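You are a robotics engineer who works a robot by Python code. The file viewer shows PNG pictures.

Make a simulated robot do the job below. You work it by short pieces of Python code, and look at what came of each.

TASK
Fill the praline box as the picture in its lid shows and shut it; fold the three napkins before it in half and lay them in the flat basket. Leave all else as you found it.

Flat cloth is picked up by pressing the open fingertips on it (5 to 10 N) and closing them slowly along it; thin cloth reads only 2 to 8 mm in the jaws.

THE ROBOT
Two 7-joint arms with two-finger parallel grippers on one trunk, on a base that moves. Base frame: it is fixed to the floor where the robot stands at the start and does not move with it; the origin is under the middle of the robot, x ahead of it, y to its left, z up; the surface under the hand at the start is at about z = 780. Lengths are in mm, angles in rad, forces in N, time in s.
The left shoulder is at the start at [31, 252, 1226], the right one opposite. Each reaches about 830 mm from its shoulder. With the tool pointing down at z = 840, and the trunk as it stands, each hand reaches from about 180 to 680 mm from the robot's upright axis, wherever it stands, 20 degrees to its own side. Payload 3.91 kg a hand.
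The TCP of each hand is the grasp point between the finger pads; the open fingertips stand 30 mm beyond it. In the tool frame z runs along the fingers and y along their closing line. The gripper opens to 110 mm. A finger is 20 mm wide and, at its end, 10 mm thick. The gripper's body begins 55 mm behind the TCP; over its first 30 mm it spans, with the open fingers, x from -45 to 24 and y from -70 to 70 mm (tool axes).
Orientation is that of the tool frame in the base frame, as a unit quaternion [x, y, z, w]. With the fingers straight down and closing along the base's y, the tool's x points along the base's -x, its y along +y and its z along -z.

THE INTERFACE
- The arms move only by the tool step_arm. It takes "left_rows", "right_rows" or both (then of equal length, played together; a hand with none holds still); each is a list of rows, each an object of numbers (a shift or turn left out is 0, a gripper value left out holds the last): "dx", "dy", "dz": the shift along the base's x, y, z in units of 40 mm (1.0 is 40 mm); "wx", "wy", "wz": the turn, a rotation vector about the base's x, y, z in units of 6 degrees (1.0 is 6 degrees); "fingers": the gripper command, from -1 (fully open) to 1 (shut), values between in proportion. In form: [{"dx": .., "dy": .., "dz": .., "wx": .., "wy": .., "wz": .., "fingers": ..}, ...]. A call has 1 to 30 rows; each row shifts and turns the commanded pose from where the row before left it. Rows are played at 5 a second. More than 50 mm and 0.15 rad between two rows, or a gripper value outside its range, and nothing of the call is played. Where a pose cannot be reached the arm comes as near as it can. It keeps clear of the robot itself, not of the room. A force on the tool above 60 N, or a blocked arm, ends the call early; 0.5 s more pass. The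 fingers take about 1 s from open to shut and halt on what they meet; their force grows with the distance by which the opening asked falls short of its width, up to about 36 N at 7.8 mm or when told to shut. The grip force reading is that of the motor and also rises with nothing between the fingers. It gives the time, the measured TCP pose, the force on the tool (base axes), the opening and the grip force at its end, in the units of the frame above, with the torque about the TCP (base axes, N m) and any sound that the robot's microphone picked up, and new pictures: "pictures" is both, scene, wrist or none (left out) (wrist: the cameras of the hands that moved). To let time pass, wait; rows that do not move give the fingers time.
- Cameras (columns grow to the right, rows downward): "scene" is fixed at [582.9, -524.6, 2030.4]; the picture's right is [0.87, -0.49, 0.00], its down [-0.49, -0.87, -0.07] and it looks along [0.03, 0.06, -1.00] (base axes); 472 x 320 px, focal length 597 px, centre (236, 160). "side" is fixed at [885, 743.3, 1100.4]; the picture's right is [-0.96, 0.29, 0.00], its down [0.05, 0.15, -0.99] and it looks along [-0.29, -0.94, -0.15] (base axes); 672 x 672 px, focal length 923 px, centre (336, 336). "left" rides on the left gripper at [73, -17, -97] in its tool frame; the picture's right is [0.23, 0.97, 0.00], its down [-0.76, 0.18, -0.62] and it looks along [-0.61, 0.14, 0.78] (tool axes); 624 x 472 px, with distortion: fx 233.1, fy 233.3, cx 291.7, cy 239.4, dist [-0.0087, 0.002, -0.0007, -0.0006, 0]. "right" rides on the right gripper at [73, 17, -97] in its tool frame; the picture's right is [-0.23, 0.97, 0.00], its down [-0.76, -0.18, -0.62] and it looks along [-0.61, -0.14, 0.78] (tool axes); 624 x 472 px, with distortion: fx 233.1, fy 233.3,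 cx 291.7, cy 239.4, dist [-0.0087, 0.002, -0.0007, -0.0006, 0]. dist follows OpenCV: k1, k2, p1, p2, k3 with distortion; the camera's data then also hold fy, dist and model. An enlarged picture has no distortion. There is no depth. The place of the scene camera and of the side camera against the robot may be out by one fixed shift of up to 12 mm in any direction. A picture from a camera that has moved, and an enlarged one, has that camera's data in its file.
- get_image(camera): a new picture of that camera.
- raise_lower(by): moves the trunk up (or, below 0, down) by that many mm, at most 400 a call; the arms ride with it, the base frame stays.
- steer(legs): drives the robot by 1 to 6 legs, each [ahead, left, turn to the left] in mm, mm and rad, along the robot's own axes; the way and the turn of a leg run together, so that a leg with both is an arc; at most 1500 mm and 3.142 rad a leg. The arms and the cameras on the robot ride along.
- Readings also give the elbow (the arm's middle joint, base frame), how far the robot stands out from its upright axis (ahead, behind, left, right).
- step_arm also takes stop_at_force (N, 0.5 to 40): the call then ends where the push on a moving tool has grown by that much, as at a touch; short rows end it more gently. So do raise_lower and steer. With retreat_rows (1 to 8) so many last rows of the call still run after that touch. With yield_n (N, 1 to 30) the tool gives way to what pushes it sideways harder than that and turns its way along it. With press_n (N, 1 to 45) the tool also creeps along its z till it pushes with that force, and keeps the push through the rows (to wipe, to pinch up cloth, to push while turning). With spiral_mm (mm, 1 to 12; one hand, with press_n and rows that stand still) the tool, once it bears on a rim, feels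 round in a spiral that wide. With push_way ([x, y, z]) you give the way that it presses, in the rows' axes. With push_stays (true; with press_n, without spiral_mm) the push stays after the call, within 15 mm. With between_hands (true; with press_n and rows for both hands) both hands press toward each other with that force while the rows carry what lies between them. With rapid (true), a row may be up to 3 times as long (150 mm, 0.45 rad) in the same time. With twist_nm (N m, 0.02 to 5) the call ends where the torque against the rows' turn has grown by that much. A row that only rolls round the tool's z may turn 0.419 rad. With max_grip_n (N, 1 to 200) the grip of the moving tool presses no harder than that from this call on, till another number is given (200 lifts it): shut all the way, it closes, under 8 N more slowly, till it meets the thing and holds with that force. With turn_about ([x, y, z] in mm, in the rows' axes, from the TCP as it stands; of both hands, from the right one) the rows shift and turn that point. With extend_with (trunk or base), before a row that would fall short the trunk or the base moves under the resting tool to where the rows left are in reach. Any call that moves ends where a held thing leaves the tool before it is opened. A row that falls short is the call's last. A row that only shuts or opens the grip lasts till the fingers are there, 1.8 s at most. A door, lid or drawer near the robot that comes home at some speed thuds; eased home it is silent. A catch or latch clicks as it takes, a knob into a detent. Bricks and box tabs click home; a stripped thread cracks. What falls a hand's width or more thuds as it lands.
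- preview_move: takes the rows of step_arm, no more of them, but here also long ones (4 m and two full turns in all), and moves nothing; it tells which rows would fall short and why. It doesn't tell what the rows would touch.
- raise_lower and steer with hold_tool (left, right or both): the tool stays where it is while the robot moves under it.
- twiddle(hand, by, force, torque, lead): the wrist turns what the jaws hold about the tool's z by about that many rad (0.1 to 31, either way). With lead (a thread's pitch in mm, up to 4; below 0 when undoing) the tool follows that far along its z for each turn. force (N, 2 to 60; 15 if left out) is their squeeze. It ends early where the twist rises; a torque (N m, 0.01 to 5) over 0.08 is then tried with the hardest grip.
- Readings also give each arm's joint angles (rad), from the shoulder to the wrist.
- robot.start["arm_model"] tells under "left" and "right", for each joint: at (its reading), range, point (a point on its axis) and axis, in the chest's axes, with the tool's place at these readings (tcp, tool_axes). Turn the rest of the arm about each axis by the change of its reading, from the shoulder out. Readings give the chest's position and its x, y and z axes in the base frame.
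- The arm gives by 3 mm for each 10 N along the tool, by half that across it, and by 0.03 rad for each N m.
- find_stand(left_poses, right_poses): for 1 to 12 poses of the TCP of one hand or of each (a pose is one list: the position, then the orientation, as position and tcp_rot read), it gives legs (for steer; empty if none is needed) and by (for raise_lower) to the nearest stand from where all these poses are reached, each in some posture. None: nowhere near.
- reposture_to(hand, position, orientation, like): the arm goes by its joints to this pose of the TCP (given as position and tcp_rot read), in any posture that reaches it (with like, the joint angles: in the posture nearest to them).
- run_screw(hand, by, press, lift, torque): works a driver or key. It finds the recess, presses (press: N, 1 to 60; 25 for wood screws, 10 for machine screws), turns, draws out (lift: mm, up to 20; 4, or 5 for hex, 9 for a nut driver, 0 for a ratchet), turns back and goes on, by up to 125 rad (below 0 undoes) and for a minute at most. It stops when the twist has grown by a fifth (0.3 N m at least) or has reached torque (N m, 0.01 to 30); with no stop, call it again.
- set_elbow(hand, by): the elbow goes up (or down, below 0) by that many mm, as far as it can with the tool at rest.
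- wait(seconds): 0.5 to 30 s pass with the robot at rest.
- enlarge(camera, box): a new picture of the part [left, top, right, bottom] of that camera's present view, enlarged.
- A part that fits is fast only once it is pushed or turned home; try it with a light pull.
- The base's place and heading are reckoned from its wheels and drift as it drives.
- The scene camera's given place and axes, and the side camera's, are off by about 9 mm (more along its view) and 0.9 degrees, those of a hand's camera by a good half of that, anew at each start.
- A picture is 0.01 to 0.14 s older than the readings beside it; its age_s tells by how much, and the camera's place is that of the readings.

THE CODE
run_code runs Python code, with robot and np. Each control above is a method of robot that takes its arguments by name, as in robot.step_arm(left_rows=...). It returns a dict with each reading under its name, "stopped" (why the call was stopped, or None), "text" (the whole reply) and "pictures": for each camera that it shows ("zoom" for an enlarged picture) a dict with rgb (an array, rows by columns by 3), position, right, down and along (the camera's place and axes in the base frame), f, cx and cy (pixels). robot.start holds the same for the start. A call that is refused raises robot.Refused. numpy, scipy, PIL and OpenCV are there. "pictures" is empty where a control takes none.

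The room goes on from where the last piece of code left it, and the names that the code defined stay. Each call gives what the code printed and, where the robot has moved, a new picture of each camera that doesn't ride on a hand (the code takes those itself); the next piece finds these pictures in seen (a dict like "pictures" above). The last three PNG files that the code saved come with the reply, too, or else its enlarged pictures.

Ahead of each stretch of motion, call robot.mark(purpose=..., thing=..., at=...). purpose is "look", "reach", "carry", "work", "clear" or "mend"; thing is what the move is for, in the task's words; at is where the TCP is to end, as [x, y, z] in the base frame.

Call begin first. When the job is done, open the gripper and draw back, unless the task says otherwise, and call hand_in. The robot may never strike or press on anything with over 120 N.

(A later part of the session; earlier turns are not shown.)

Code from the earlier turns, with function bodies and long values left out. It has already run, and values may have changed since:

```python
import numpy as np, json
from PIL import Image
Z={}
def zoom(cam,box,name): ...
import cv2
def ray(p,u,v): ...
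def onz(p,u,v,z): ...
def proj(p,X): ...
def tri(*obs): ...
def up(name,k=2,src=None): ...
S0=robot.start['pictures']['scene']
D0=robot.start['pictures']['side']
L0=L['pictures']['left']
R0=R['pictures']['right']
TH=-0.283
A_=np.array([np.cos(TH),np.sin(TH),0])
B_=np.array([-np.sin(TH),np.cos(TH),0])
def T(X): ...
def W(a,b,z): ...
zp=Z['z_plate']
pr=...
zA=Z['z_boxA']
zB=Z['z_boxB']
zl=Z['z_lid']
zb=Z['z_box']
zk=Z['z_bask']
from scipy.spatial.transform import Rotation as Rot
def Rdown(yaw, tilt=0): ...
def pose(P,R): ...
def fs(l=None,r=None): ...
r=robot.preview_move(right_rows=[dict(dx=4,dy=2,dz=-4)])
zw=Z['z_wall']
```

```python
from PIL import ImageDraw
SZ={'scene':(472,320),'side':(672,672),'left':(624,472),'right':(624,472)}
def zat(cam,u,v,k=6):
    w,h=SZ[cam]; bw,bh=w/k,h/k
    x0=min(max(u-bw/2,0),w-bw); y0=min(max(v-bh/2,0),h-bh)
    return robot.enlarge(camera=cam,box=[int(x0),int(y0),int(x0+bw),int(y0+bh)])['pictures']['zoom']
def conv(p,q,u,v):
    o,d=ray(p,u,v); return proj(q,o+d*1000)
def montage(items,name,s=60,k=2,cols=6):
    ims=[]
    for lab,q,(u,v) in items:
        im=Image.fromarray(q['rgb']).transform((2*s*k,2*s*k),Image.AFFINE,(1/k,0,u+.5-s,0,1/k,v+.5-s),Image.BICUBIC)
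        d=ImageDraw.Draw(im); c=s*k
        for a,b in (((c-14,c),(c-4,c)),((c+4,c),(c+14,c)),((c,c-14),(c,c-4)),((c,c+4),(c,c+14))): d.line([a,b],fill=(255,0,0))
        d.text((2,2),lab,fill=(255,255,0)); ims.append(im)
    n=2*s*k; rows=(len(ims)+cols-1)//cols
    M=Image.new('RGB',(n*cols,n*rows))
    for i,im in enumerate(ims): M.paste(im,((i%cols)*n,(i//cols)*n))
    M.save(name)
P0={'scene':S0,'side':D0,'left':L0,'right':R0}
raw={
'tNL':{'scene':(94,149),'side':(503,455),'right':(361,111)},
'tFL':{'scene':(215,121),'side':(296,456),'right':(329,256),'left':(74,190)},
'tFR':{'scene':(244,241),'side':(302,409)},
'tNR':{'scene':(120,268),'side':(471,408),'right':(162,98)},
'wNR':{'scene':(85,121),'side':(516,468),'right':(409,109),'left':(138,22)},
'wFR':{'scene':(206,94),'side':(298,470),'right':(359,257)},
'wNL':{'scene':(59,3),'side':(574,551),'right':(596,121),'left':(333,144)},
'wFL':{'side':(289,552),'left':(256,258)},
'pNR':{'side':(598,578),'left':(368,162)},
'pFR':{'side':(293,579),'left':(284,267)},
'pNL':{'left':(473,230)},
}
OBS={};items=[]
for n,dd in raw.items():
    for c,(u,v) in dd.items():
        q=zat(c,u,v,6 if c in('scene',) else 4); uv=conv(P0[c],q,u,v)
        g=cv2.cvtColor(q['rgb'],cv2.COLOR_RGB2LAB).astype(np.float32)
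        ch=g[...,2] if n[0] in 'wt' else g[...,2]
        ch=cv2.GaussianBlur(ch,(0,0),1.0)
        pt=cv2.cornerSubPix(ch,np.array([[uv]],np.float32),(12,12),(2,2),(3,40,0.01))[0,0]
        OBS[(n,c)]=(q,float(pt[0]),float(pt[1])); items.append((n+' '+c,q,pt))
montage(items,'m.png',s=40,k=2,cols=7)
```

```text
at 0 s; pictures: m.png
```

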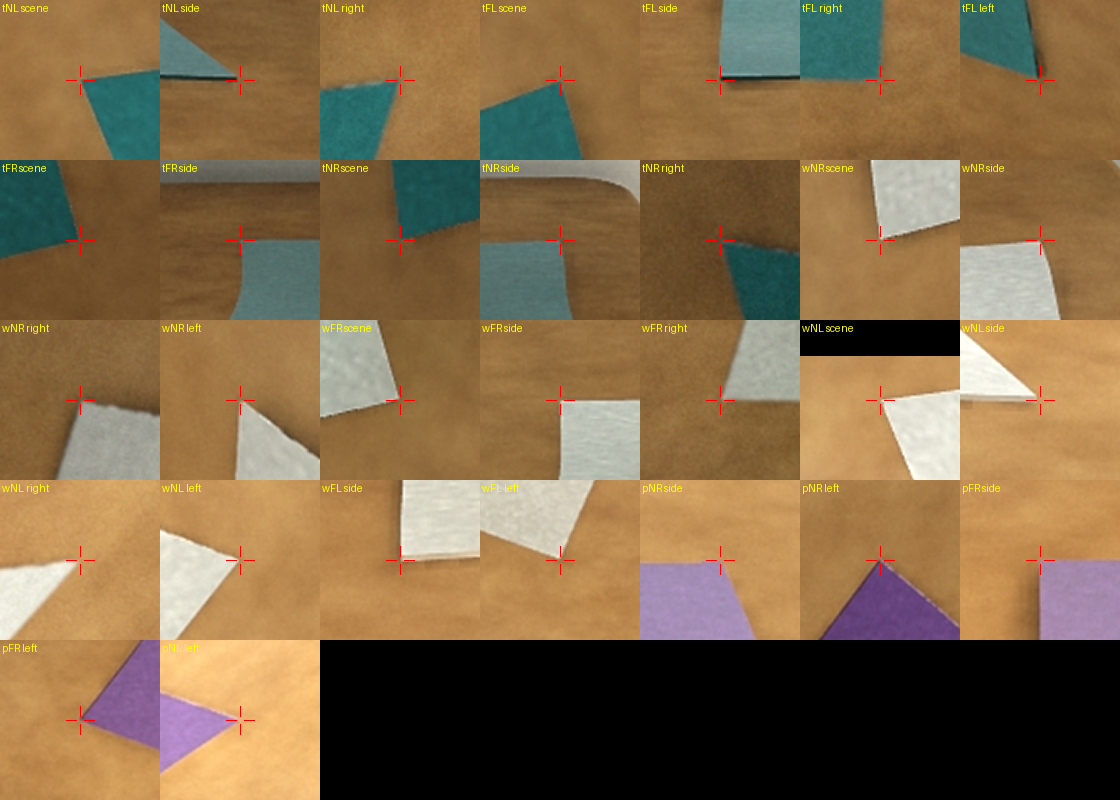

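```python
ST=robot.start
def tool(r,h): return np.array(r[h+'_position'],float), Rot.from_quat(r[h+'_tcp_rot'])
def fingerbox(w,s):
    return np.array([[x,s*y,z] for z in (30,5) for x,y in ((-10,w/2),(10,w/2),(10,w/2+10),(-10,w/2+10))],float)
def overlay(q,segs,name,k=1,pts=()):
    im=Image.fromarray(q['rgb']).resize((q['rgb'].shape[1]*k,q['rgb'].shape[0]*k),Image.BICUBIC); d=ImageDraw.Draw(im)
    for a,b in segs:
        d.line([tuple((proj(q,a)+.5)*k),tuple((proj(q,b)+.5)*k)],fill=(255,0,0))
    for P in pts:
        u,v=(proj(q,P)+.5)*k; d.ellipse([u-2,v-2,u+2,v+2],outline=(0,255,255))
    if name: im.save(name)
    return im
def loop(P): return [(P[i],P[(i+1)%len(P)]) for i in range(len(P))]
def fsegs(r,h):
    p,R_=tool(r,h); out=[]
    for s in (1,-1):
        F=p+R_.apply(fingerbox(r[h+'_gripper_width'],s)); out+=loop(F[:4])+[(F[i],F[i+4]) for i in range(4)]
    return out
ims=[]
FT={}
for c,uvs in (('left',[(183,172),(385,215)]),('right',[(192,220),(392,175)])):
    for i,(u,v) in enumerate(uvs):
        q=zat(c,u,v+8,6); FT[c,i]=q; ims.append(overlay(q,fsegs(ST,c),None))
M=Image.new('RGB',(1248,944))
for i,im in enumerate(ims): M.paste(im,((i%2)*624,(i//2)*472))
M.save('ft.png')
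q=robot.enlarge(camera='side',box=[445,195,615,365])['pictures']['zoom']; Z['sf']=q
overlay(q,fsegs(ST,'left')+fsegs(ST,'right'),'sf.png',2)
overlay(Z['z_lh'],fsegs(ST,'left'),'lh.png',2)
```

```text
at 0 s; pictures: ft.png, sf.png, lh.png
```

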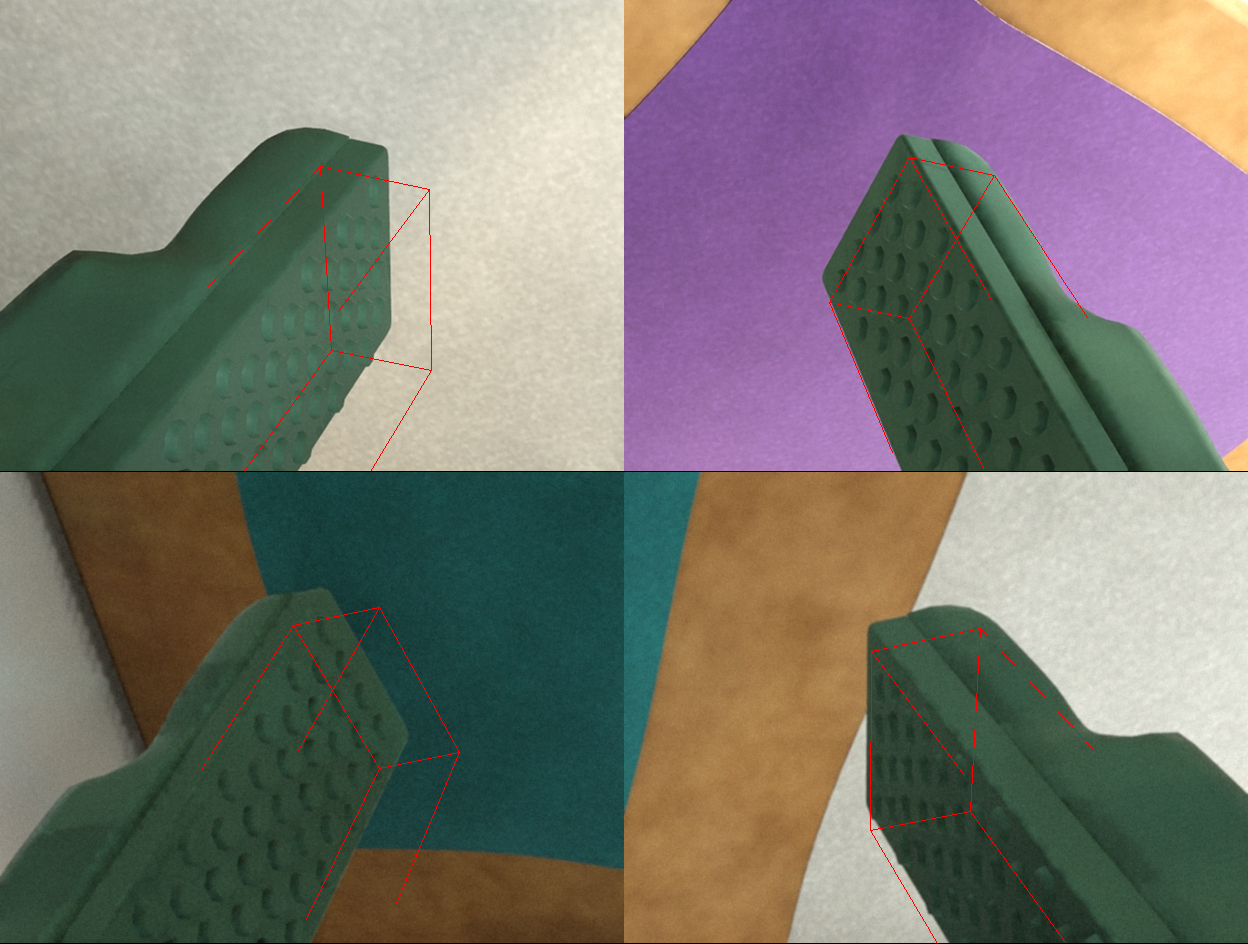

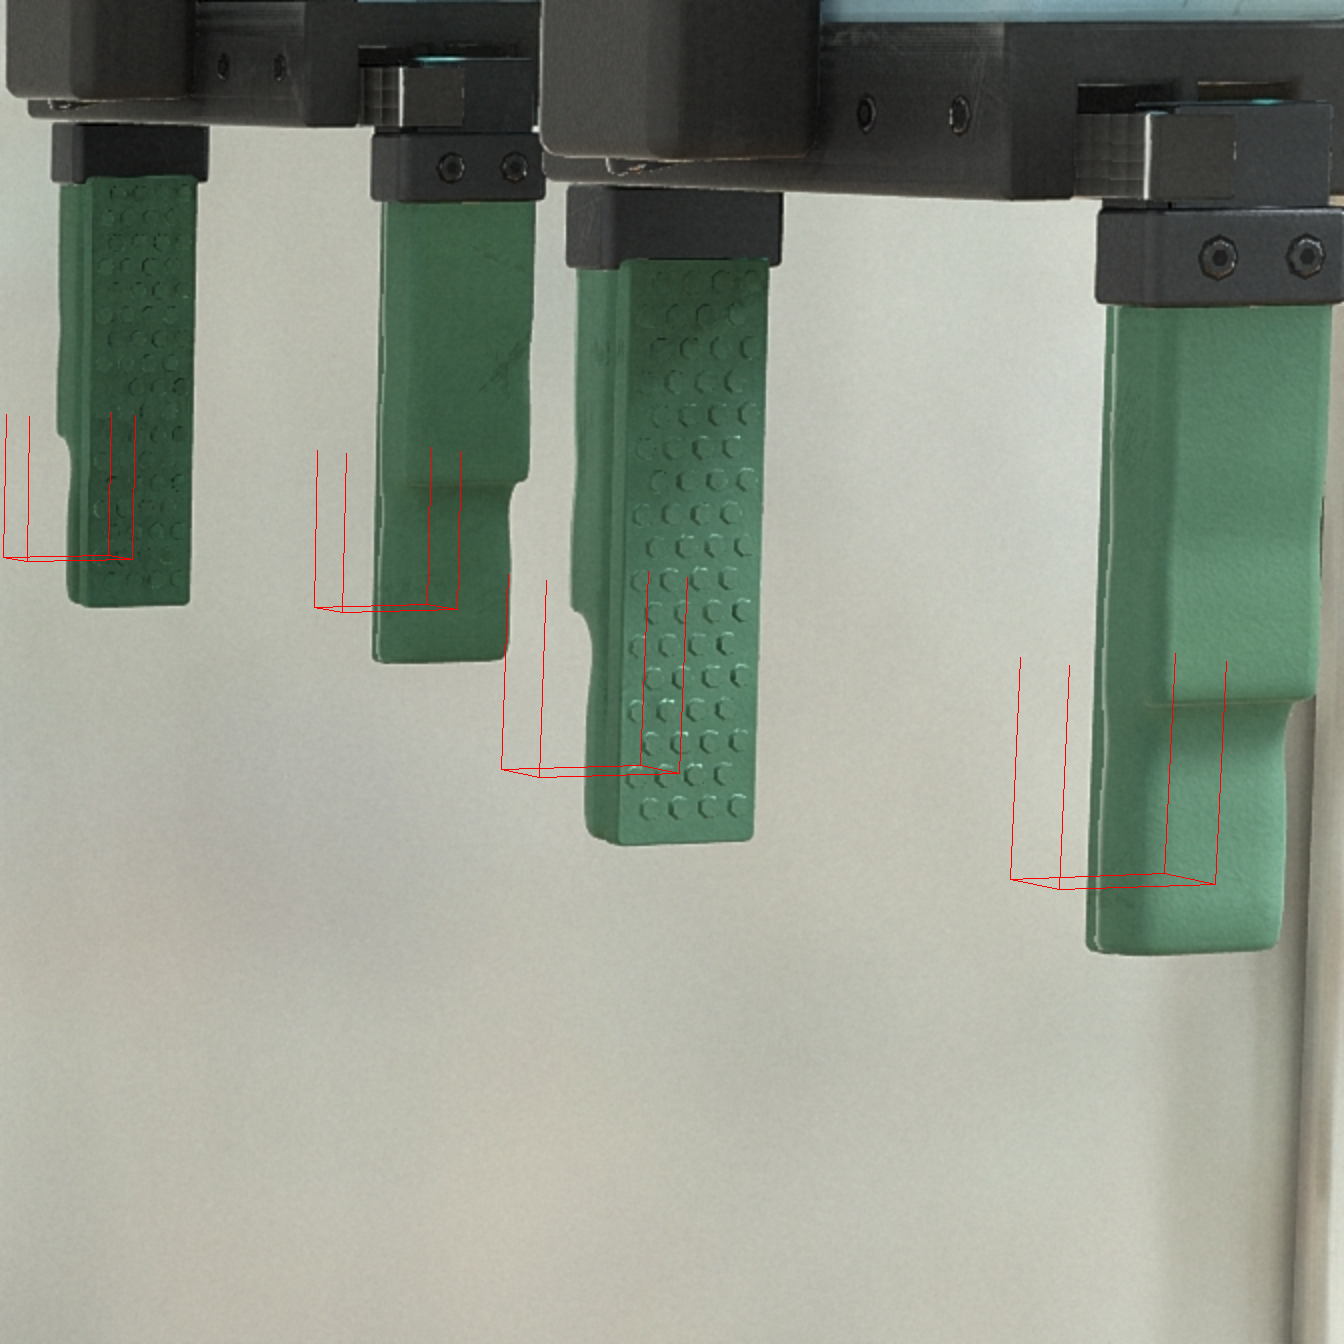

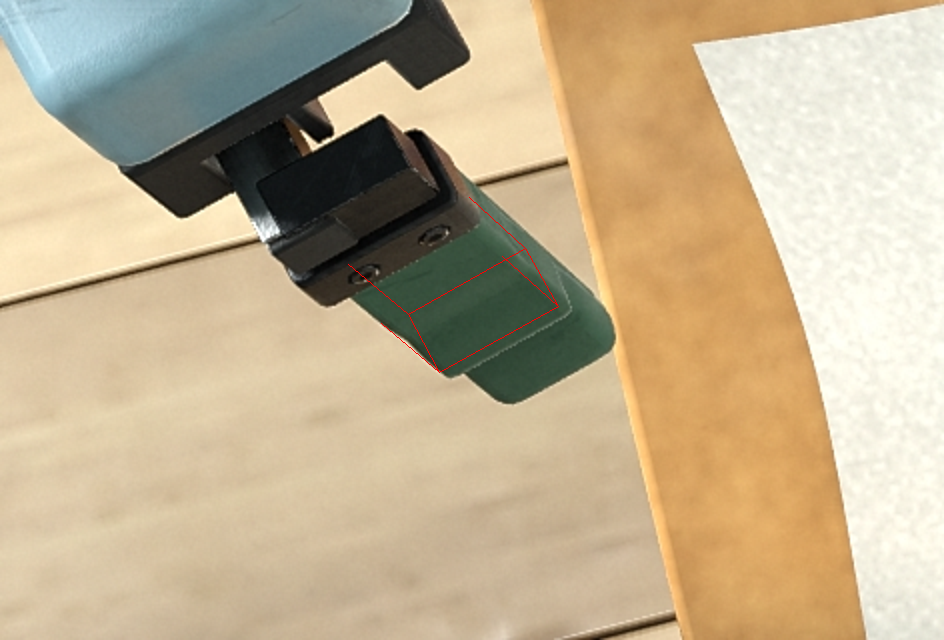

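```python
from scipy.optimize import least_squares
# frames: name -> dict(reading, stand) ; observation: (cam, frame, picture, u, v, kind, data, sigma(px of that picture))
FR={'f0':dict(r=ST,stand=0)}
OB=[]
def sig(q,cam,base): return base*q['f']/P0[cam]['f']
for (n,c),(q,u,v) in OBS.items():
    OB.append((c,'f0',q,u,v,'pt',n,sig(q,c,0.35 if c in('scene','side') else 0.35)))
def addtip(c,fr,q,u,v,h,P,s): OB.append((c,fr,q,u,v,'tool',(h,np.array(P,float)),s))
for c,i,uv,P in [('left',0,(387,148),(10,-55,30)),('left',0,(391,330),(-10,-55,30)),('left',1,(277,134),(10,55,30)),('left',1,(197,279),(-10,55,30)),
                 ('right',0,(327,116),(10,-55,30)),('right',0,(408,265),(-10,-55,30)),('right',1,(244,152),(10,55,30)),('right',1,(242,335),(-10,55,30))]:
    addtip(c,'f0',FT[c,i],*uv,c,P,3.0)
for h,uv,P in [('left',(618,845),(-10,-55,30)),('left',(753,841),(10,-55,30)),('left',(1087,951),(-10,55,30)),('right',(88,607),(-10,-55,30)),('right',(189,605),(10,-55,30)),('right',(372,661),(-10,55,30))]:
    addtip('side','f0',Z['sf'],uv[0]/2-.5,uv[1]/2-.5,h,P,2.0)
addtip('scene','f0',Z['z_lh'],561/2-.5,375/2-.5,'left',(0,-65,29),3.0)
for n,o in {'rimFL':((zA,33,77),(zl,560,508)),'rimFR':((zB,110,305),(zl,603,340)),'lidL':((zp,380,159),(zl,62,153)),
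            }.items():
    OB.append(('scene','f0',*o[0],'pt',n,2.0)); OB.append(('side','f0',*o[1],'pt',n,2.0))
ONTABLE=set(raw.keys())
CAM={c:np.zeros(6) for c in P0}; PTS={}; FERR={}; STERR={0:np.zeros(3)}; ZT=[781.]
def stand_tf(st,STERR=STERR):
    e=STERR.get(st,np.zeros(3)); return Rot.from_rotvec([0,0,e[2]]).as_matrix(), np.array([e[0],e[1],0])
def toolpose(fr,h,FERR=FERR,STERR=STERR):
    p,R_=tool(FR[fr]['r'],h); e=FERR.get((fr,h),np.zeros(6)); Rs,ts=stand_tf(FR[fr]['stand'],STERR)
    c=np.array([*FR[fr]['r']['robot x, y, heading'][:2],0]) if FR[fr]['stand'] else np.zeros(3)
    return Rs@(p+e[:3]-c)+c+ts, Rs@Rot.from_rotvec(e[3:]).as_matrix()@R_.as_matrix()
def cal(q,c,fr=None,CAM=CAM,FERR=FERR,STERR=STERR,r=None):
    e=CAM[c]; Ax=np.array([q['right'],q['down'],q['along']],float).T; pos=np.array(q['position'],float)
    if c in('scene','side'):
        Ax=Rot.from_rotvec(e[3:]).as_matrix()@Ax; pos=pos+e[:3]
    else:
        p,R_=tool(r if r is not None else FR[fr]['r'],c); R_=R_.as_matrix()
        lp=R_.T@(pos-p)+e[:3]; lA=Rot.from_rotvec(e[3:]).as_matrix()@R_.T@Ax
        if r is None: p,R_=toolpose(fr,c,FERR,STERR)
        pos=p+R_@lp; Ax=R_@lA
    o=dict(q); o.update(position=pos,right=Ax[:,0],down=Ax[:,1],along=Ax[:,2]); return o
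def bundle(verbose=True):
    cams=list(CAM); pts=sorted({o[6] for o in OB if o[5]=='pt'})
    fes=sorted({(o[1],o[0]) for o in OB if o[0] in('left','right')}|{(o[1],o[6][0]) for o in OB if o[5]=='tool'})
    sts=sorted({FR[o[1]]['stand'] for o in OB}-{0})
    for n in pts:
        if n not in PTS:
            os_=[o for o in OB if o[5]=='pt' and o[6]==n]
            PTS[n]=onz(cal(os_[0][2],os_[0][0],os_[0][1]),os_[0][3],os_[0][4],781) if n in ONTABLE or len(os_)<2 else tri(*[(cal(o[2],o[0],o[1]),o[3],o[4]) for o in os_])[0]
    x0=np.concatenate([CAM[c] for c in cams]+[PTS[n] for n in pts]+[FERR.get(k,np.zeros(6)) for k in fes]+[STERR.get(s,np.zeros(3)) for s in sts]+[ZT])
    def un(x):
        i=0;C={};Pp={};F={};S={0:np.zeros(3)}
        for c in cams: C[c]=x[i:i+6];i+=6
        for n in pts: Pp[n]=x[i:i+3];i+=3
        for k in fes: F[k]=x[i:i+6];i+=6
        for s in sts: S[s]=x[i:i+3];i+=3
        return C,Pp,F,S,x[i]
    def res(x):
        C,Pp,F,S,zt=un(x); r=[]; cache={}
        for c,fr,q,u,v,kind,d,s in OB:
            if id(q) not in cache: cache[id(q)]=cal(q,c,fr,C,F,S)
            if kind=='pt': X=Pp[d]
            else:
                p,R_=toolpose(fr,d[0],F,S); X=p+R_@d[1]
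            r+=list((proj(cache[id(q)],X)-[u,v])/s)
        for c in cams: r+=list(C[c]/(np.array([9,9,9,.01,.01,.01]) if c in('scene','side') else np.array([3,3,3,.006,.006,.006])))
        for k in fes: r+=list(F[k]/np.array([2,2,2,.004,.004,.004]))
        for s in sts: r+=list(S[s]/np.array([10,10,.02]))
        for n in pts:
            if n in ONTABLE: r.append((Pp[n][2]-zt)/0.4)
        r.append((zt-781)/6)
        return np.array(r)
    so=least_squares(res,x0,x_scale='jac',loss='soft_l1',f_scale=2)
    C,Pp,F,S,zt=un(so.x); CAM.update(C);PTS.update(Pp);FERR.update(F);STERR.update(S);ZT[0]=zt
    r=res(so.x)[:2*len(OB)].reshape(-1,2)
    if verbose:
        print('rms',np.sqrt((r**2).mean()),'zt',zt)
        for o,e in zip(OB,r):
            if np.abs(e).max()>2.2: print('  big',o[0],o[1],o[6],e)
        for c in cams: print(c,C[c][:3],np.degrees(C[c][3:]))
        for k in fes: print(k,F[k][:3],np.degrees(F[k][3:]))
        for s in sts: print('stand',s,S[s][:2],np.degrees(S[s][2]))
np.set_printoptions(precision=2,suppress=True)
bundle()
for n in PTS: print(n,T(PTS[n]))
```

```text
rms 0.49764717304904643 zt 783.8527644668214
scene [-0.28  5.34 -9.19] [ 0.3   0.51 -0.13]
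side [-0.1   3.1   7.81] [-0.22 -0.37  0.56]
left [-3.42  2.74  1.85] [-0.09 -0.24 -0.25]
right [-5.34  2.46  4.44] [ 0.32 -0.03 -0.04]
('f0', 'left') [-1.7  -0.43 -0.69] [ 0.16 -0.02 -0.13]
('f0', 'right') [1.73 0.03 0.43] [-0.25  0.04 -0.08]
lidL [ 910.2  -108.6   943.67]
pFR [677.02 216.34 783.92]
pNL [414.81 475.68 783.85]
pNR [415.98 218.78 783.91]
rimFL [ 748.1  -113.02  819.72]
rimFR [ 754.94 -388.71  818.75]
tFL [ 687.62 -159.36  783.89]
tFR [ 688.95 -417.05  783.78]
tNL [ 426.59 -156.93  783.55]
tNR [ 427.91 -414.64  783.87]
wFL [681.91 158.02 783.75]
wFR [ 682.96 -100.29  783.93]
wNL [420.48 160.37 783.7 ]
wNR [421.95 -98.1  784.26]
at 0 s; pictures: none, as the robot has not moved
```

```python
def gridded(q,name,k=2,step=20):
    im=Image.fromarray(q['rgb']).resize((q['rgb'].shape[1]*k,q['rgb'].shape[0]*k),Image.BICUBIC); im.save(name); return im
Z['p1']=robot.enlarge(camera='scene',box=[198,0,296,66])['pictures']['zoom']; gridded(Z['p1'],'p1.png',3)
Z['p2']=robot.enlarge(camera='scene',box=[258,0,356,66])['pictures']['zoom']; gridded(Z['p2'],'p2.png',3)
Z['p3']=robot.enlarge(camera='side',box=[110,420,270,580])['pictures']['zoom']; gridded(Z['p3'],'p3.png',2)
```

```text
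at 0 s; pictures: p1.png, p2.png, p3.png
```

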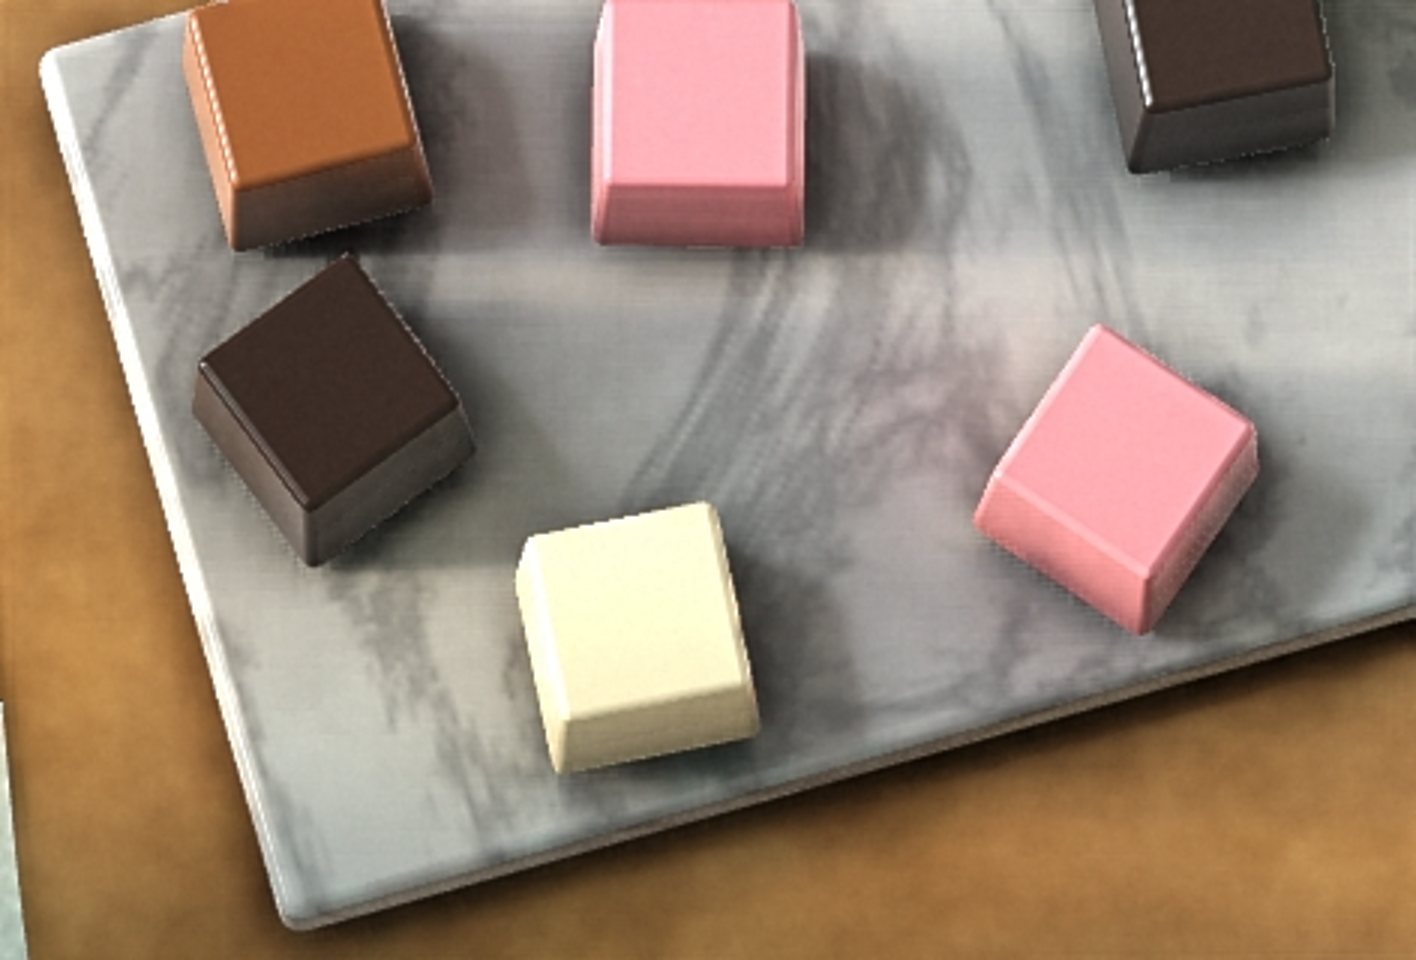

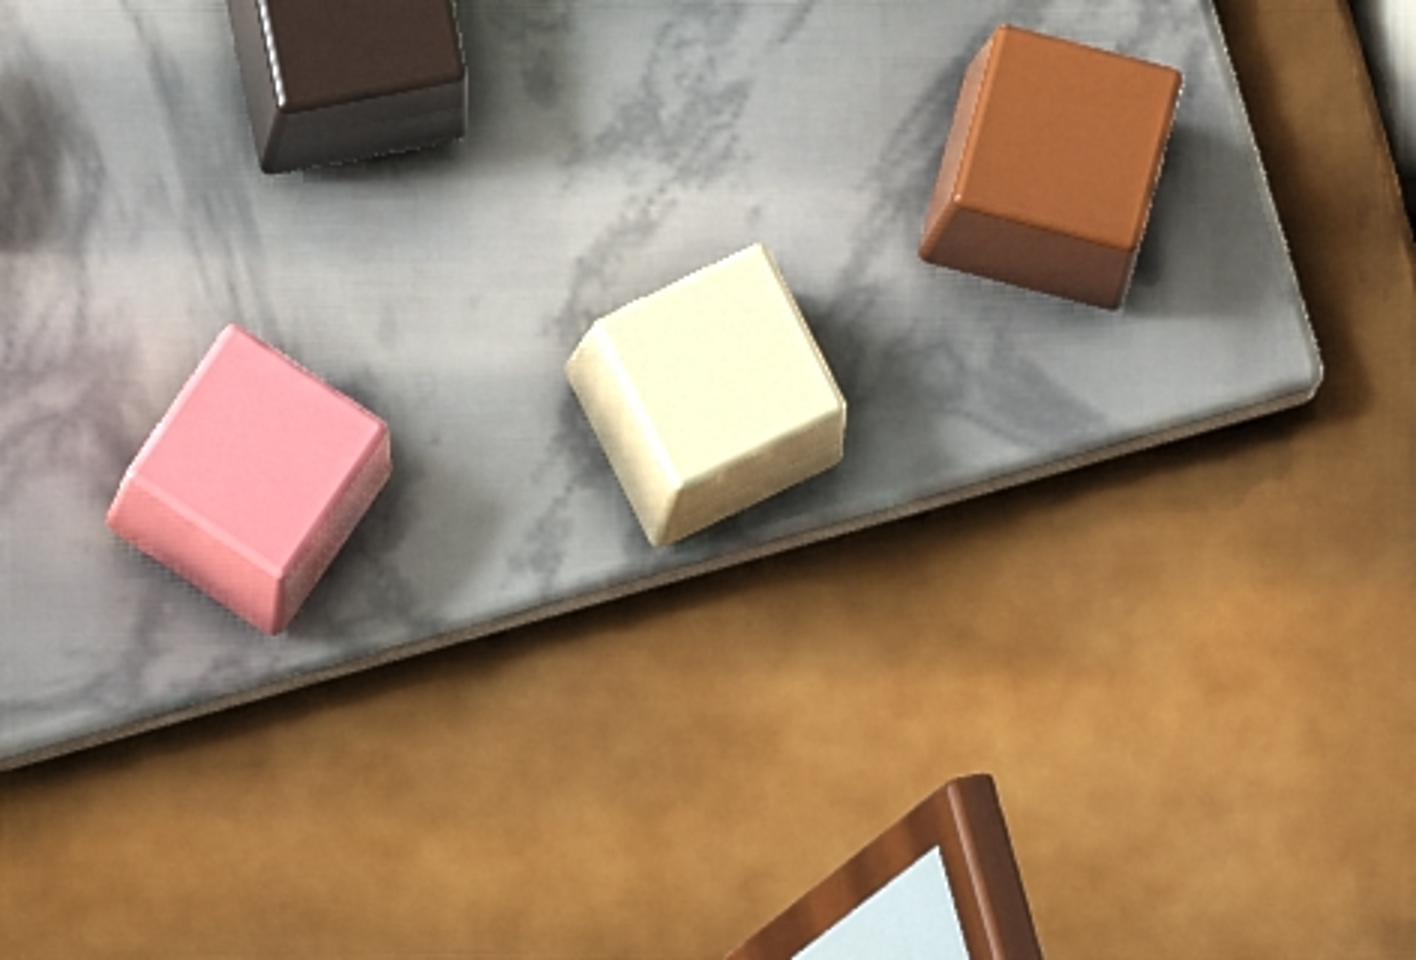

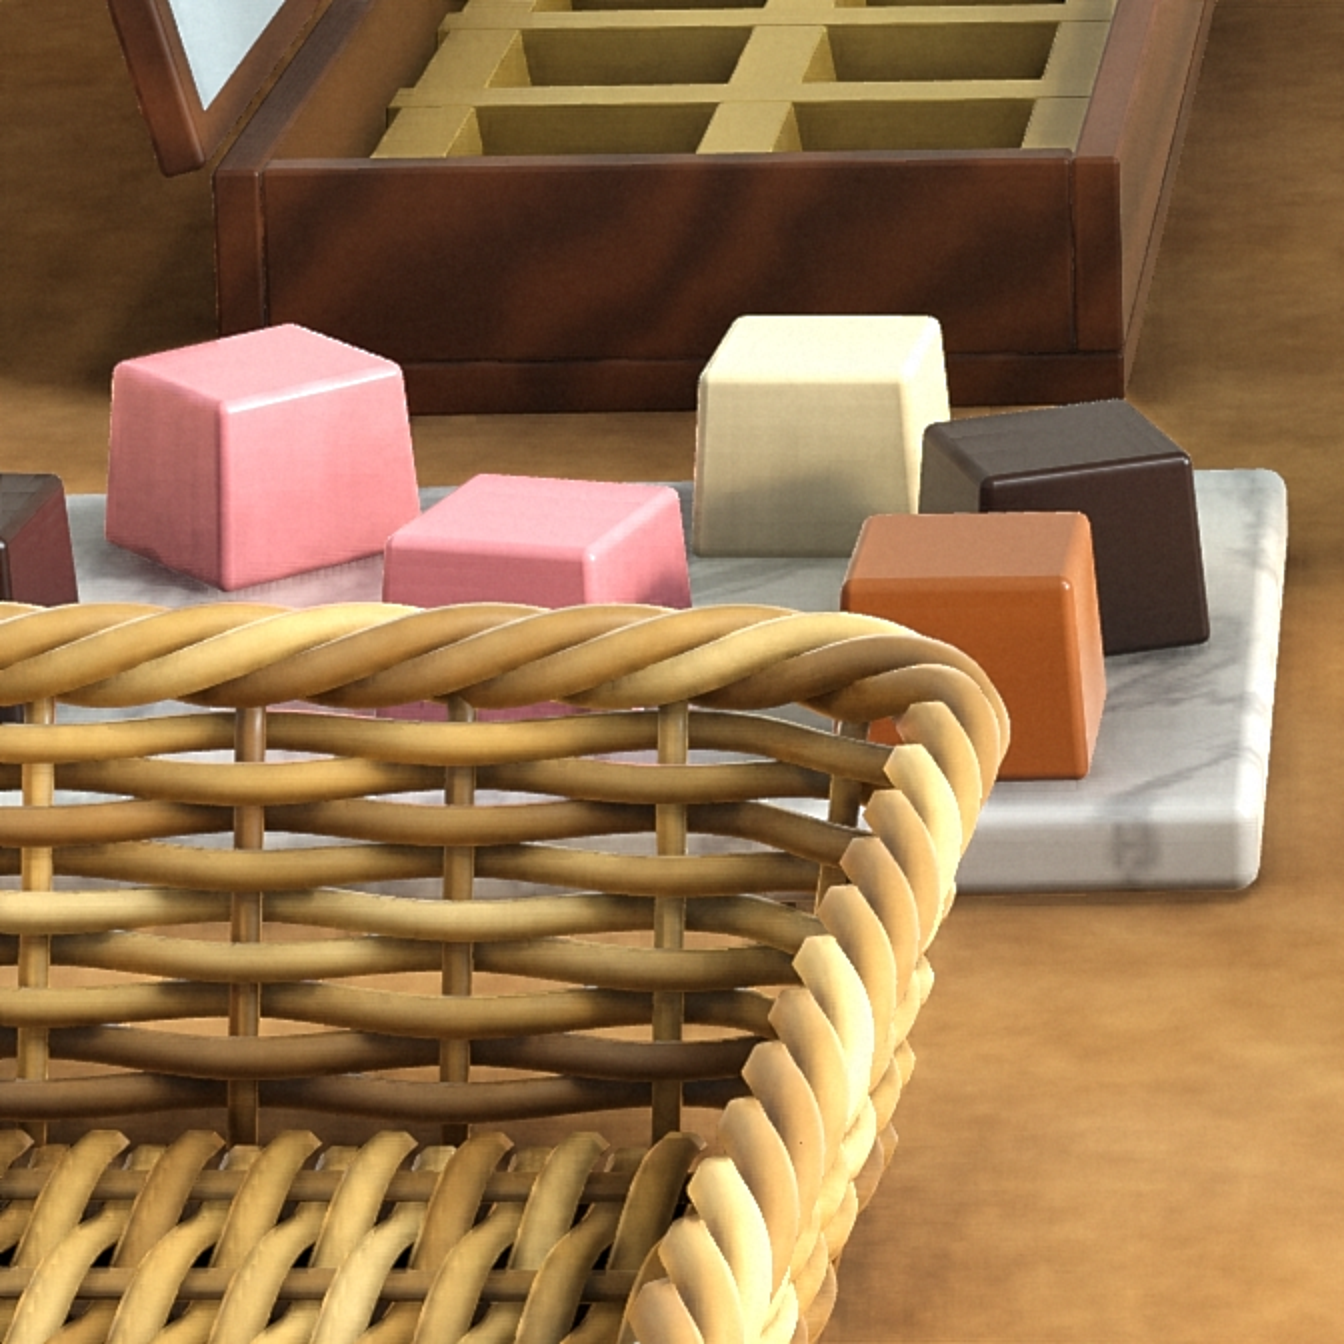

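```python
c1=cal(Z['p1'],'scene');c2=cal(Z['p2'],'scene');c3=cal(Z['p3'],'side')
k3=lambda u,v:(u/3-.5,v/3-.5); k2=lambda u,v:(u/2-.5,v/2-.5)
for n,a,b in [('pink2 top far+a',(1257,424),(113,362)),('pink2 top +b',(1099,323),(224,408)),('pink2 top -a',(995,474),(402,367)),('pink2 top -b',(1152,574),(290,323)),
              ('pink2 bot -a',(973,522),(421,548)),
              ('white1 top',(712,500),(702,378)),('white1 top',(526,537),(906,378)),('white1 top',(563,720),(938,315)),('white1 top',(749,684),(738,315)),
              ('plate top',(40,54),(1253,812)),('plate top',(288,928),(1285,472))]:
    X,e=tri((c1,*k3(*a)),(c3,*k2(*b))); print(n,T(X),np.array(e))
cA=cal(zA,'scene');cB=cal(zB,'scene');cl=cal(zl,'side')
print('cell')
for a,b in [((204+8,408),(1052,25)),((355,370),(827,26)),((400,358),(752,28)),((540,320),(520,31)),((201,362),(1035,99)),((341,326),(793,102)),((386,313),(717,102)),((527,277),(476,106))]:
    pass
for a,b in [((251,546),(1063,22)),((391,510),(826,25)),((436,498),(752,27)),((578,462),(518,31)),((201,362),(1035,99)),((341,326),(793,102)),((386,313),(717,102)),((527,277),(476,106))]:
    X,e=tri((cA,*k2(*a)),(c3,*k2(*b))); print(T(X),np.array(e))
print('box bottom',T(onz(c3,*k2(1125,402),783.5)), 'plate bottom', T(onz(c3,*k2(1250,890),783.5)))
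print('rim back', T(tri((cA,*k2(553,28)),(c3,*k2(215,170)))[0]), 'rim front',T(tri((cA,*k2(66,155)),(c3,*k2(1120,157)))[0]))
Z['t1']=robot.enlarge(camera='scene',box=[305,95,385,149])['pictures']['zoom']; gridded(Z['t1'],'t1.png',2)
Z['t2']=robot.enlarge(camera='side',box=[75,290,190,405])['pictures']['zoom']; gridded(Z['t2'],'t2.png',1)
Z['p4']=robot.enlarge(camera='side',box=[0,440,135,575])['pictures']['zoom']; gridded(Z['p4'],'p4.png',2)
```

```text
pink2 top far+a [869.77 -14.11 820.02] [0. 0.]
pink2 top +b [851.39   5.34 819.56] [0.06 0.06]
pink2 top -a [831.99 -12.43 819.51] [0.09 0.09]
pink2 top -b [850.27 -31.66 819.97] [0.02 0.02]
pink2 bot -a [830.08 -11.97 795.22] [0.15 0.15]
white1 top [792.18  -6.76 819.35] [0.06 0.06]
white1 top [765.52  -5.85 819.37] [0.14 0.14]
white1 top [764.55 -32.83 819.93] [0.11 0.11]
white1 top [791.26 -33.86 819.88] [0.04 0.04]
plate top [714.27  86.97 793.79] [0.04 0.04]
plate top [720.19 -46.71 793.63] [0.01 0.01]
cell
[ 769.23 -220.34  812.98] [2.15 2.15]
[ 806.1  -219.59  813.06] [2.02 2.02]
[ 817.79 -219.26  812.96] [2.18 2.18]
[ 854.67 -218.69  812.88] [2.57 2.57]
[ 768.12 -171.59  813.27] [1.73 1.73]
[ 804.67 -170.88  813.39] [2.01 2.01]
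[ 816.29 -170.36  813.66] [2.29 2.29]
[ 852.87 -169.76  813.64] [2.8 2.8]
box bottom [ 748.14 -113.38  783.5 ] plate bottom [715.01  85.1  783.5 ]
rim back [ 876.36 -109.58  819.97] rim front [ 748.15 -112.86  819.85]
at 0 s; pictures: t1.png, t2.png, p4.png
```

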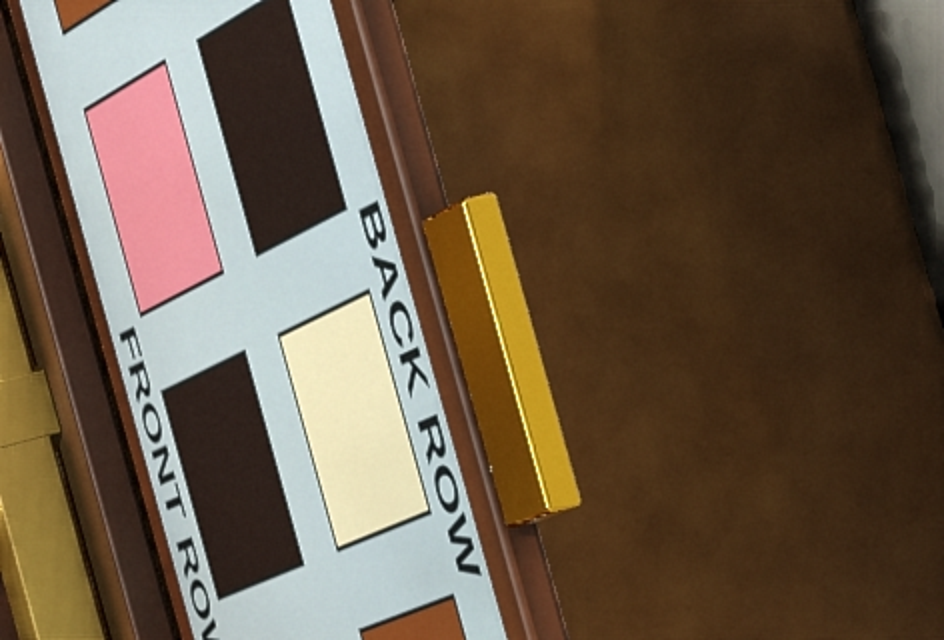

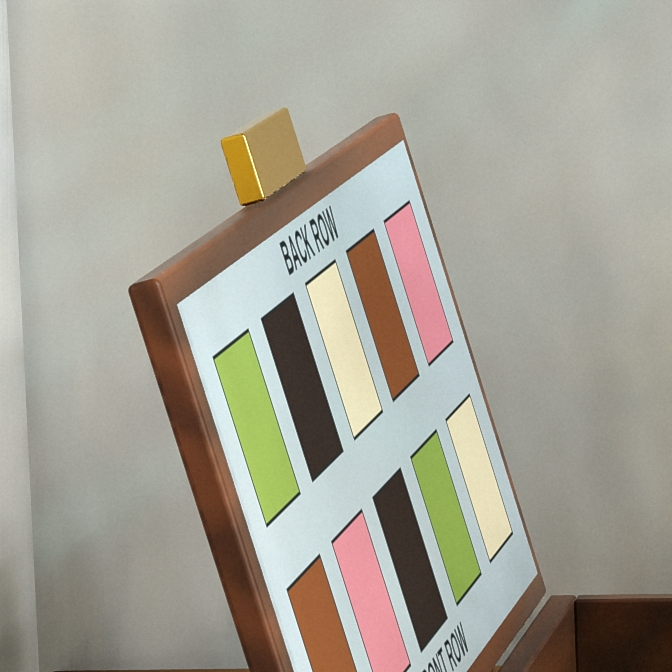

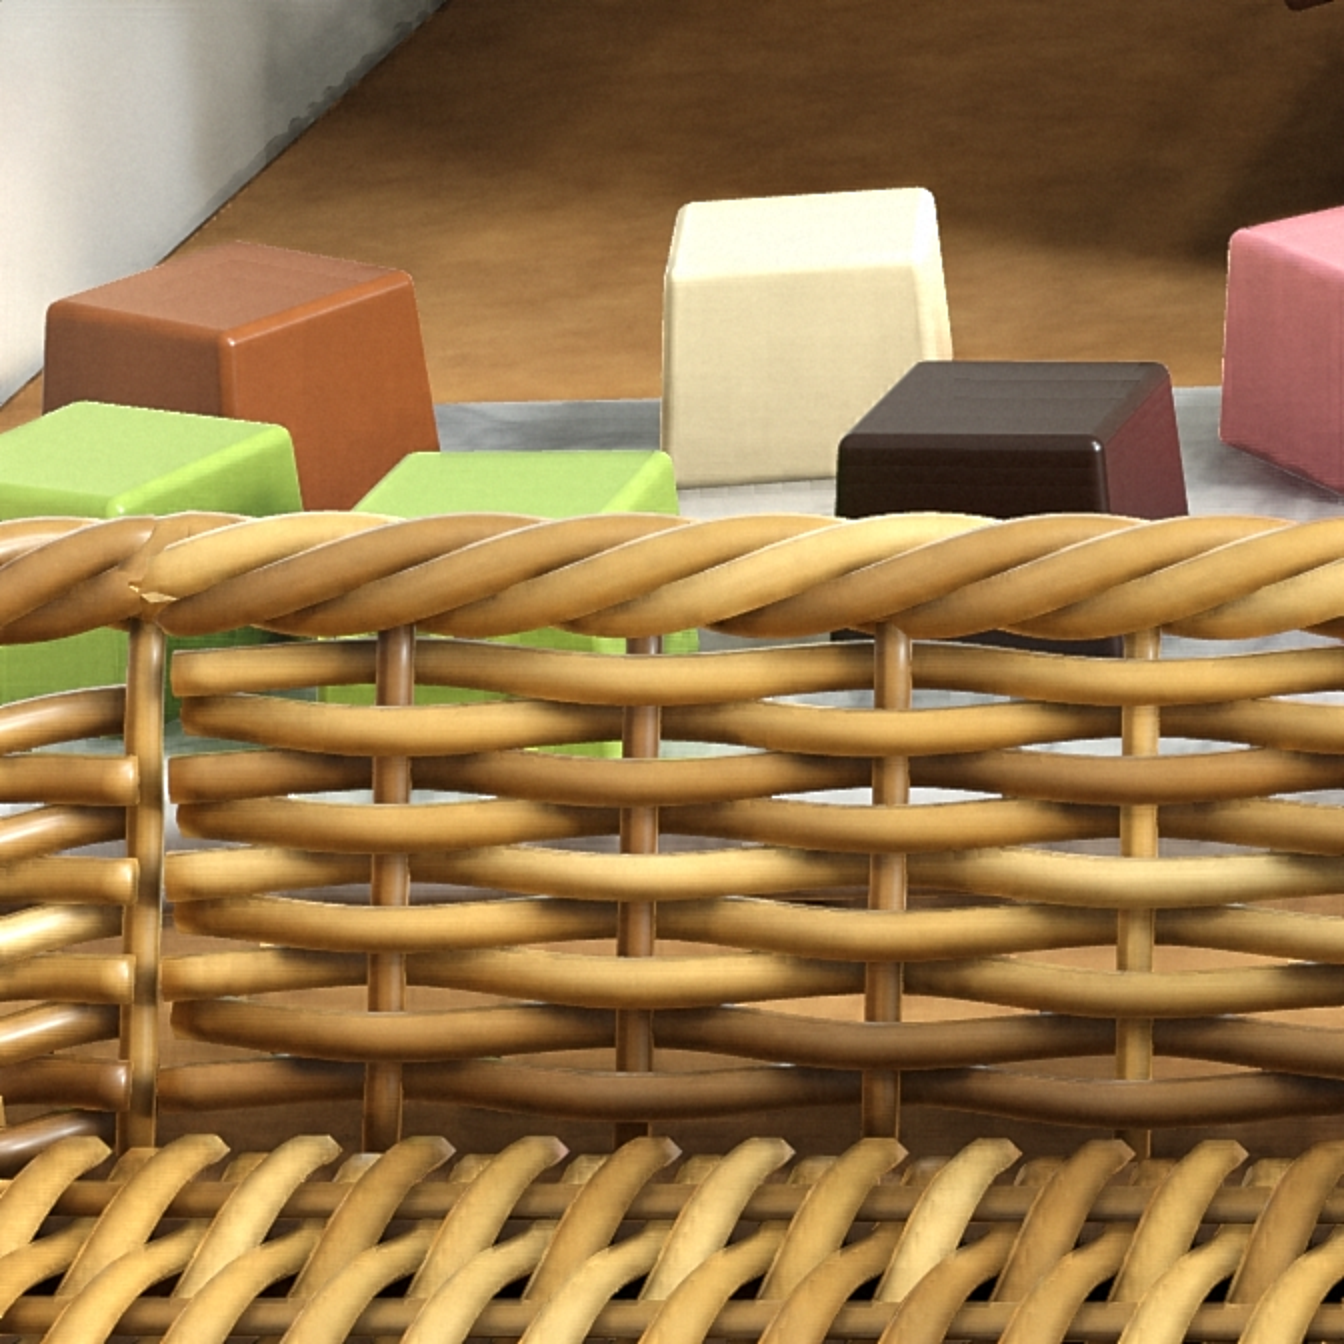

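```python
print('cell')
for a,b in [((251,546),(1035,99)),((391,510),(793,102)),((436,498),(717,102)),((578,462),(476,106))]:
    X,e=tri((cA,*k2(*a)),(c3,*k2(*b))); print(T(X),np.array(e))
ct1=cal(Z['t1'],'scene');ct2=cal(Z['t2'],'side')
print('tab')
for a,b in [((464,198),(242,134)),((495,190),(220,138)),((552,512),(288,107)),((424,220),(263,198)),((508,527),(305,172))]:
    X,e=tri((ct1,*k2(*a)),(ct2,*b)); print(T(X),np.array(e))
print('lid top inner/outer', [T(tri((c2,*k3(*a)),(ct2,*b))[0]) for a,b in [((950,778),(157,278)),((992,772),(129,287))]])
ZP=819.7
tops={'dark2':(c1,k3,[(347,252),(462,400),(310,512),(197,365)]),
'white1':(c1,k3,[(712,500),(526,537),(563,720),(749,684)]),
'pink2':(c1,k3,[(1257,424),(1099,323),(995,474),(1152,574)]),
'white2':(c2,k3,[(762,241),(594,322),(677,486),(847,404)]),
'brown2':(c2,k3,[(1001,23),(1184,68),(1136,251),(952,204)]),
'brown1':(c3,k2,[(866,513),(1088,512),(1068,579),(843,580)]),
'pink1':(c3,k2,[(476,474),(679,486),(591,552),(386,539)]),
'dark1':(cal(Z['p4'],'side'),k2,[(917,361),(1169,363),(1100,440),(838,436)]),
}
PR={}
def sqfit(P):
    c=P.mean(0); an=np.arctan2(P[:,1]-c[1],P[:,0]-c[0]); y=np.angle(np.exp(4j*(an-np.pi/4)).sum())/4
    return c,y,np.linalg.norm(P[:,:2]-c[:2],axis=1).mean()*2**.5
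for n,(q,kk,uv) in tops.items():
    P=np.array([T(onz(q,*kk(*p),ZP)) for p in uv]); c,y,s=sqfit(P); PR[n]=[c[0],c[1],y]; print(n,c,np.degrees(y),s)
c4=cal(Z['p4'],'side')
for n,uv in {'brown1 s':(c1,k3,[(235,192),(416,148)]),'pink1 s':(c1,k3,[(603,186),(792,186)]),'dark1 s':(c1,k3,[(1147,114),(1334,76)]),'green1':(c4,k2,[(410,452),(668,450)]),'green2':(c4,k2,[(78,401),(288,425),(118,509)])}.items():
    print(n,[T(onz(uv[0],*uv[1](*p),ZP)) for p in uv[2]])
```

```text
cell
[ 771.83 -219.    800.89] [0.22 0.22]
[ 809.27 -218.17  800.95] [0.12 0.12]
[ 821.15 -217.83  801.15] [0.06 0.06]
[ 858.75 -217.13  801.02] [0.03 0.03]
tab
[ 918.78 -221.73  959.23] [0.02 0.02]
[ 923.72 -221.55  958.41] [0.11 0.11]
[ 919.86 -271.3   959.23] [0.36 0.36]
[ 914.86 -222.09  944.86] [0.05 0.05]
[ 916.17 -271.    944.09] [0.01 0.01]
lid top inner/outer [array([ 910.65, -108.17,  944.54]), array([ 916.36, -108.26,  942.74])]
dark2 [743.27  22.24 819.7 ] 23.96387776109474 26.815099523778596
white1 [778.32 -19.85 819.7 ] -2.0402307111841615 26.87133892055559
pink2 [850.91 -13.19 819.7 ] 42.94842628540606 26.414567075928673
white2 [917.3  -16.29 819.7 ] 12.945412385298264 26.522878152560082
brown2 [973.03   4.12 819.7 ] -28.10080273550774 27.02032518688377
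brown1 [749.85  65.26 819.7 ] -0.07107372387570132 26.3918990695996
pink1 [804.27  50.64 819.7 ] -13.314459006328674 26.553080644906718
dark1 [879.53  45.62 819.7 ] -3.432134370388436 26.37584467483974
brown1 s [array([736.5 ,  52.12, 819.7 ]), array([762.97,  52.38, 819.7 ])]
pink1 s [array([787.56,  40.87, 819.7 ]), array([813.67,  34.66, 819.7 ])]
dark1 s [array([865.1 ,  33.14, 819.7 ]), array([892.2 ,  32.35, 819.7 ])]
green1 [array([936.2 ,  61.43, 819.7 ]), array([909.98,  61.53, 819.7 ])]
green2 [array([976.13,  43.3 , 819.7 ]), array([951.59,  52.08, 819.7 ]), array([959.84,  79.02, 819.7 ])]
at 0 s; pictures: none, as the robot has not moved
```

```python
PR['green1']=[923.1,74.8,0.0]; PR['green2']=[968.0,61.0,np.radians(-18.5)]; PR['dark1'][2]=np.radians(-2.5)
AM=ST['arm_model']
def chest(r): return np.array(r['chest position'],float), np.array(r['chest axes'],float).T
def fk(h,q,ch):
    m=AM[h]; R_=np.eye(3); t=np.zeros(3); pts=[]
    for i in range(7):
        p=np.array(m['point'][i]); pts.append(R_@p+t)
        ax=np.array(m['axis'][i]); Ri=Rot.from_rotvec(ax/np.linalg.norm(ax)*(q[i]-m['at'][i])).as_matrix()
        t=t+R_@(p-Ri@p); R_=R_@Ri
    tcp=R_@np.array(m['tcp'])+t; Rt=R_@Rot.from_matrix(np.array(m['tool_axes']).T).as_matrix()
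    c,C=ch
    return c+C@tcp, C@Rt, np.array([c+C@p for p in pts])
for h in('left','right'):
    p,R_,pts=fk(h,ST[h+'_joint angles'],chest(ST)); print(h,p,Rot.from_matrix(R_).as_quat(),pts[3],pts[1],pts[5])
def ik(h,P,Rm,ch,q0,w=3.0):
    lo,hi=np.array(AM[h]['range']).T; q0=np.clip(q0,lo+.02,hi-.02)
    def f(q):
        p,R_,_=fk(h,q,ch); return np.concatenate([p-P,300*Rot.from_matrix(R_@Rm.T).as_rotvec(),w*(q-q0)])
    s=least_squares(f,q0,bounds=(lo+.01,hi-.01)); return s.x,np.linalg.norm(s.fun[:6])
def standchest(a,b,rel,dz=0,dx=0,pitch=0.267):
    hd=TH+np.radians(rel); Rz=Rot.from_rotvec([0,0,hd]).as_matrix()
    return W(a,b,0)+Rz@np.array([12+dx,3.4,1231+dz]), Rz@Rot.from_rotvec([0,pitch,0]).as_matrix()
cS=cal(S0,'scene')
print('far edge',T(onz(c2,*k3(1340,0),783.5)),T(onz(c2,*k3(1416,240),783.5)),'corner',T(onz(cS,413,228,783.5)),T(onz(cS,117,300,783.5)),T(onz(cS,47,0,783.5)))
cw=cal(zw,'scene'); print('wall',T(onz(cw,745/2,343/2,0)),T(onz(cw,0,565/2,0)),T(onz(cw,500/2,440/2,0)),T(onz(cw,690/2,356/2,0)))
print('leg',T(onz(cal(Z['z_leg'],'left','f0'),108,119,0)))
Rn=Rdown(TH); Rs=lambda y:Rdown(TH+np.radians(y))
pral=[pose(W(973,4,838),Rs(-28)),pose(W(968,61,838),Rs(-18)),pose(W(743,22,838),Rs(24)),pose(W(842,-347,834),Rn),pose(W(790,-150,834),Rn),pose(W(925,-247,1000),Rn)]
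print('pral',fs(None,pral))
for nm,l,r in [('teal',[W(558,-197,814)],[W(558,-377,814)]),('purple',[W(546,437,814)],[W(546,257,814)]),('bask',[W(890,400,830),W(760,400,980)],[W(890,220,830),W(760,220,980)])]:
    print(nm,fs([pose(p,Rs(-90)) for p in l],[pose(p,Rs(90)) for p in r]))
for x in (600,640,680,720,760): print(x,fs([pose([x,252,838],Rdown(0))],None))
up('z_base')
```

```text
left [ 434.03  -29.91 1031.25] [-0.  1. -0.  0.] [ 364.33  271.01 1209.34] [  31.09  251.9  1225.82] [ 432.96  -29.74 1221.25]
right [ 355.35 -365.23 1031.9 ] [-0.  1.  0.  0.] [ 160.91 -479.29 1433.72] [  31.09 -252.1  1225.82] [ 354.97 -366.35 1221.86]
far edge [1024.58   24.94  783.5 ] [1026.73  -12.33  783.5 ] corner [1033.62 -469.4   783.5 ] [ 408.38 -473.89  783.5 ] [398.29 173.87 783.5 ]
wall [ 217.18 -478.43    0.  ] [-167.75 -500.85    0.  ] [  87.96 -497.34    0.  ] [ 189.07 -478.45    0.  ]
leg [411.22 489.34   0.  ]
pral ([[300.0, 0.0, 0.0], [0.0, 0.0, 0.262]], -100.0, '-> a,b', array([288.92,  79.75]), 'rel heading', 31)
teal ([[225.0, -225.0, 0.0]], 0.0, '-> a,b', array([ 279.26, -157.22]), 'rel heading', 16)
purple ([[225.0, 75.0, 0.0]], 0.0, '-> a,b', array([196.07, 131.01]), 'rel heading', 16)
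bask ([[300.0, 0.0, 0.0]], -200.0, '-> a,b', array([288.92,  79.75]), 'rel heading', 16)
600 ([], -200.0, '-> a,b', array([ 0.69, -3.44]), 'rel heading', 16)
640 ([[75.0, 0.0, 0.0]], -100.0, '-> a,b', array([72.75, 17.35]), 'rel heading', 16)
680 ([[150.0, 0.0, 0.0]], -100.0, '-> a,b', array([144.81,  38.15]), 'rel heading', 16)
720 ([[150.0, 0.0, 0.0]], -100.0, '-> a,b', array([144.81,  38.15]), 'rel heading', 16)
760 ([[225.0, 0.0, 0.0]], -100.0, '-> a,b', array([216.86,  58.95]), 'rel heading', 16)
at 0 s; pictures: scene, side, z_base_u.png
```

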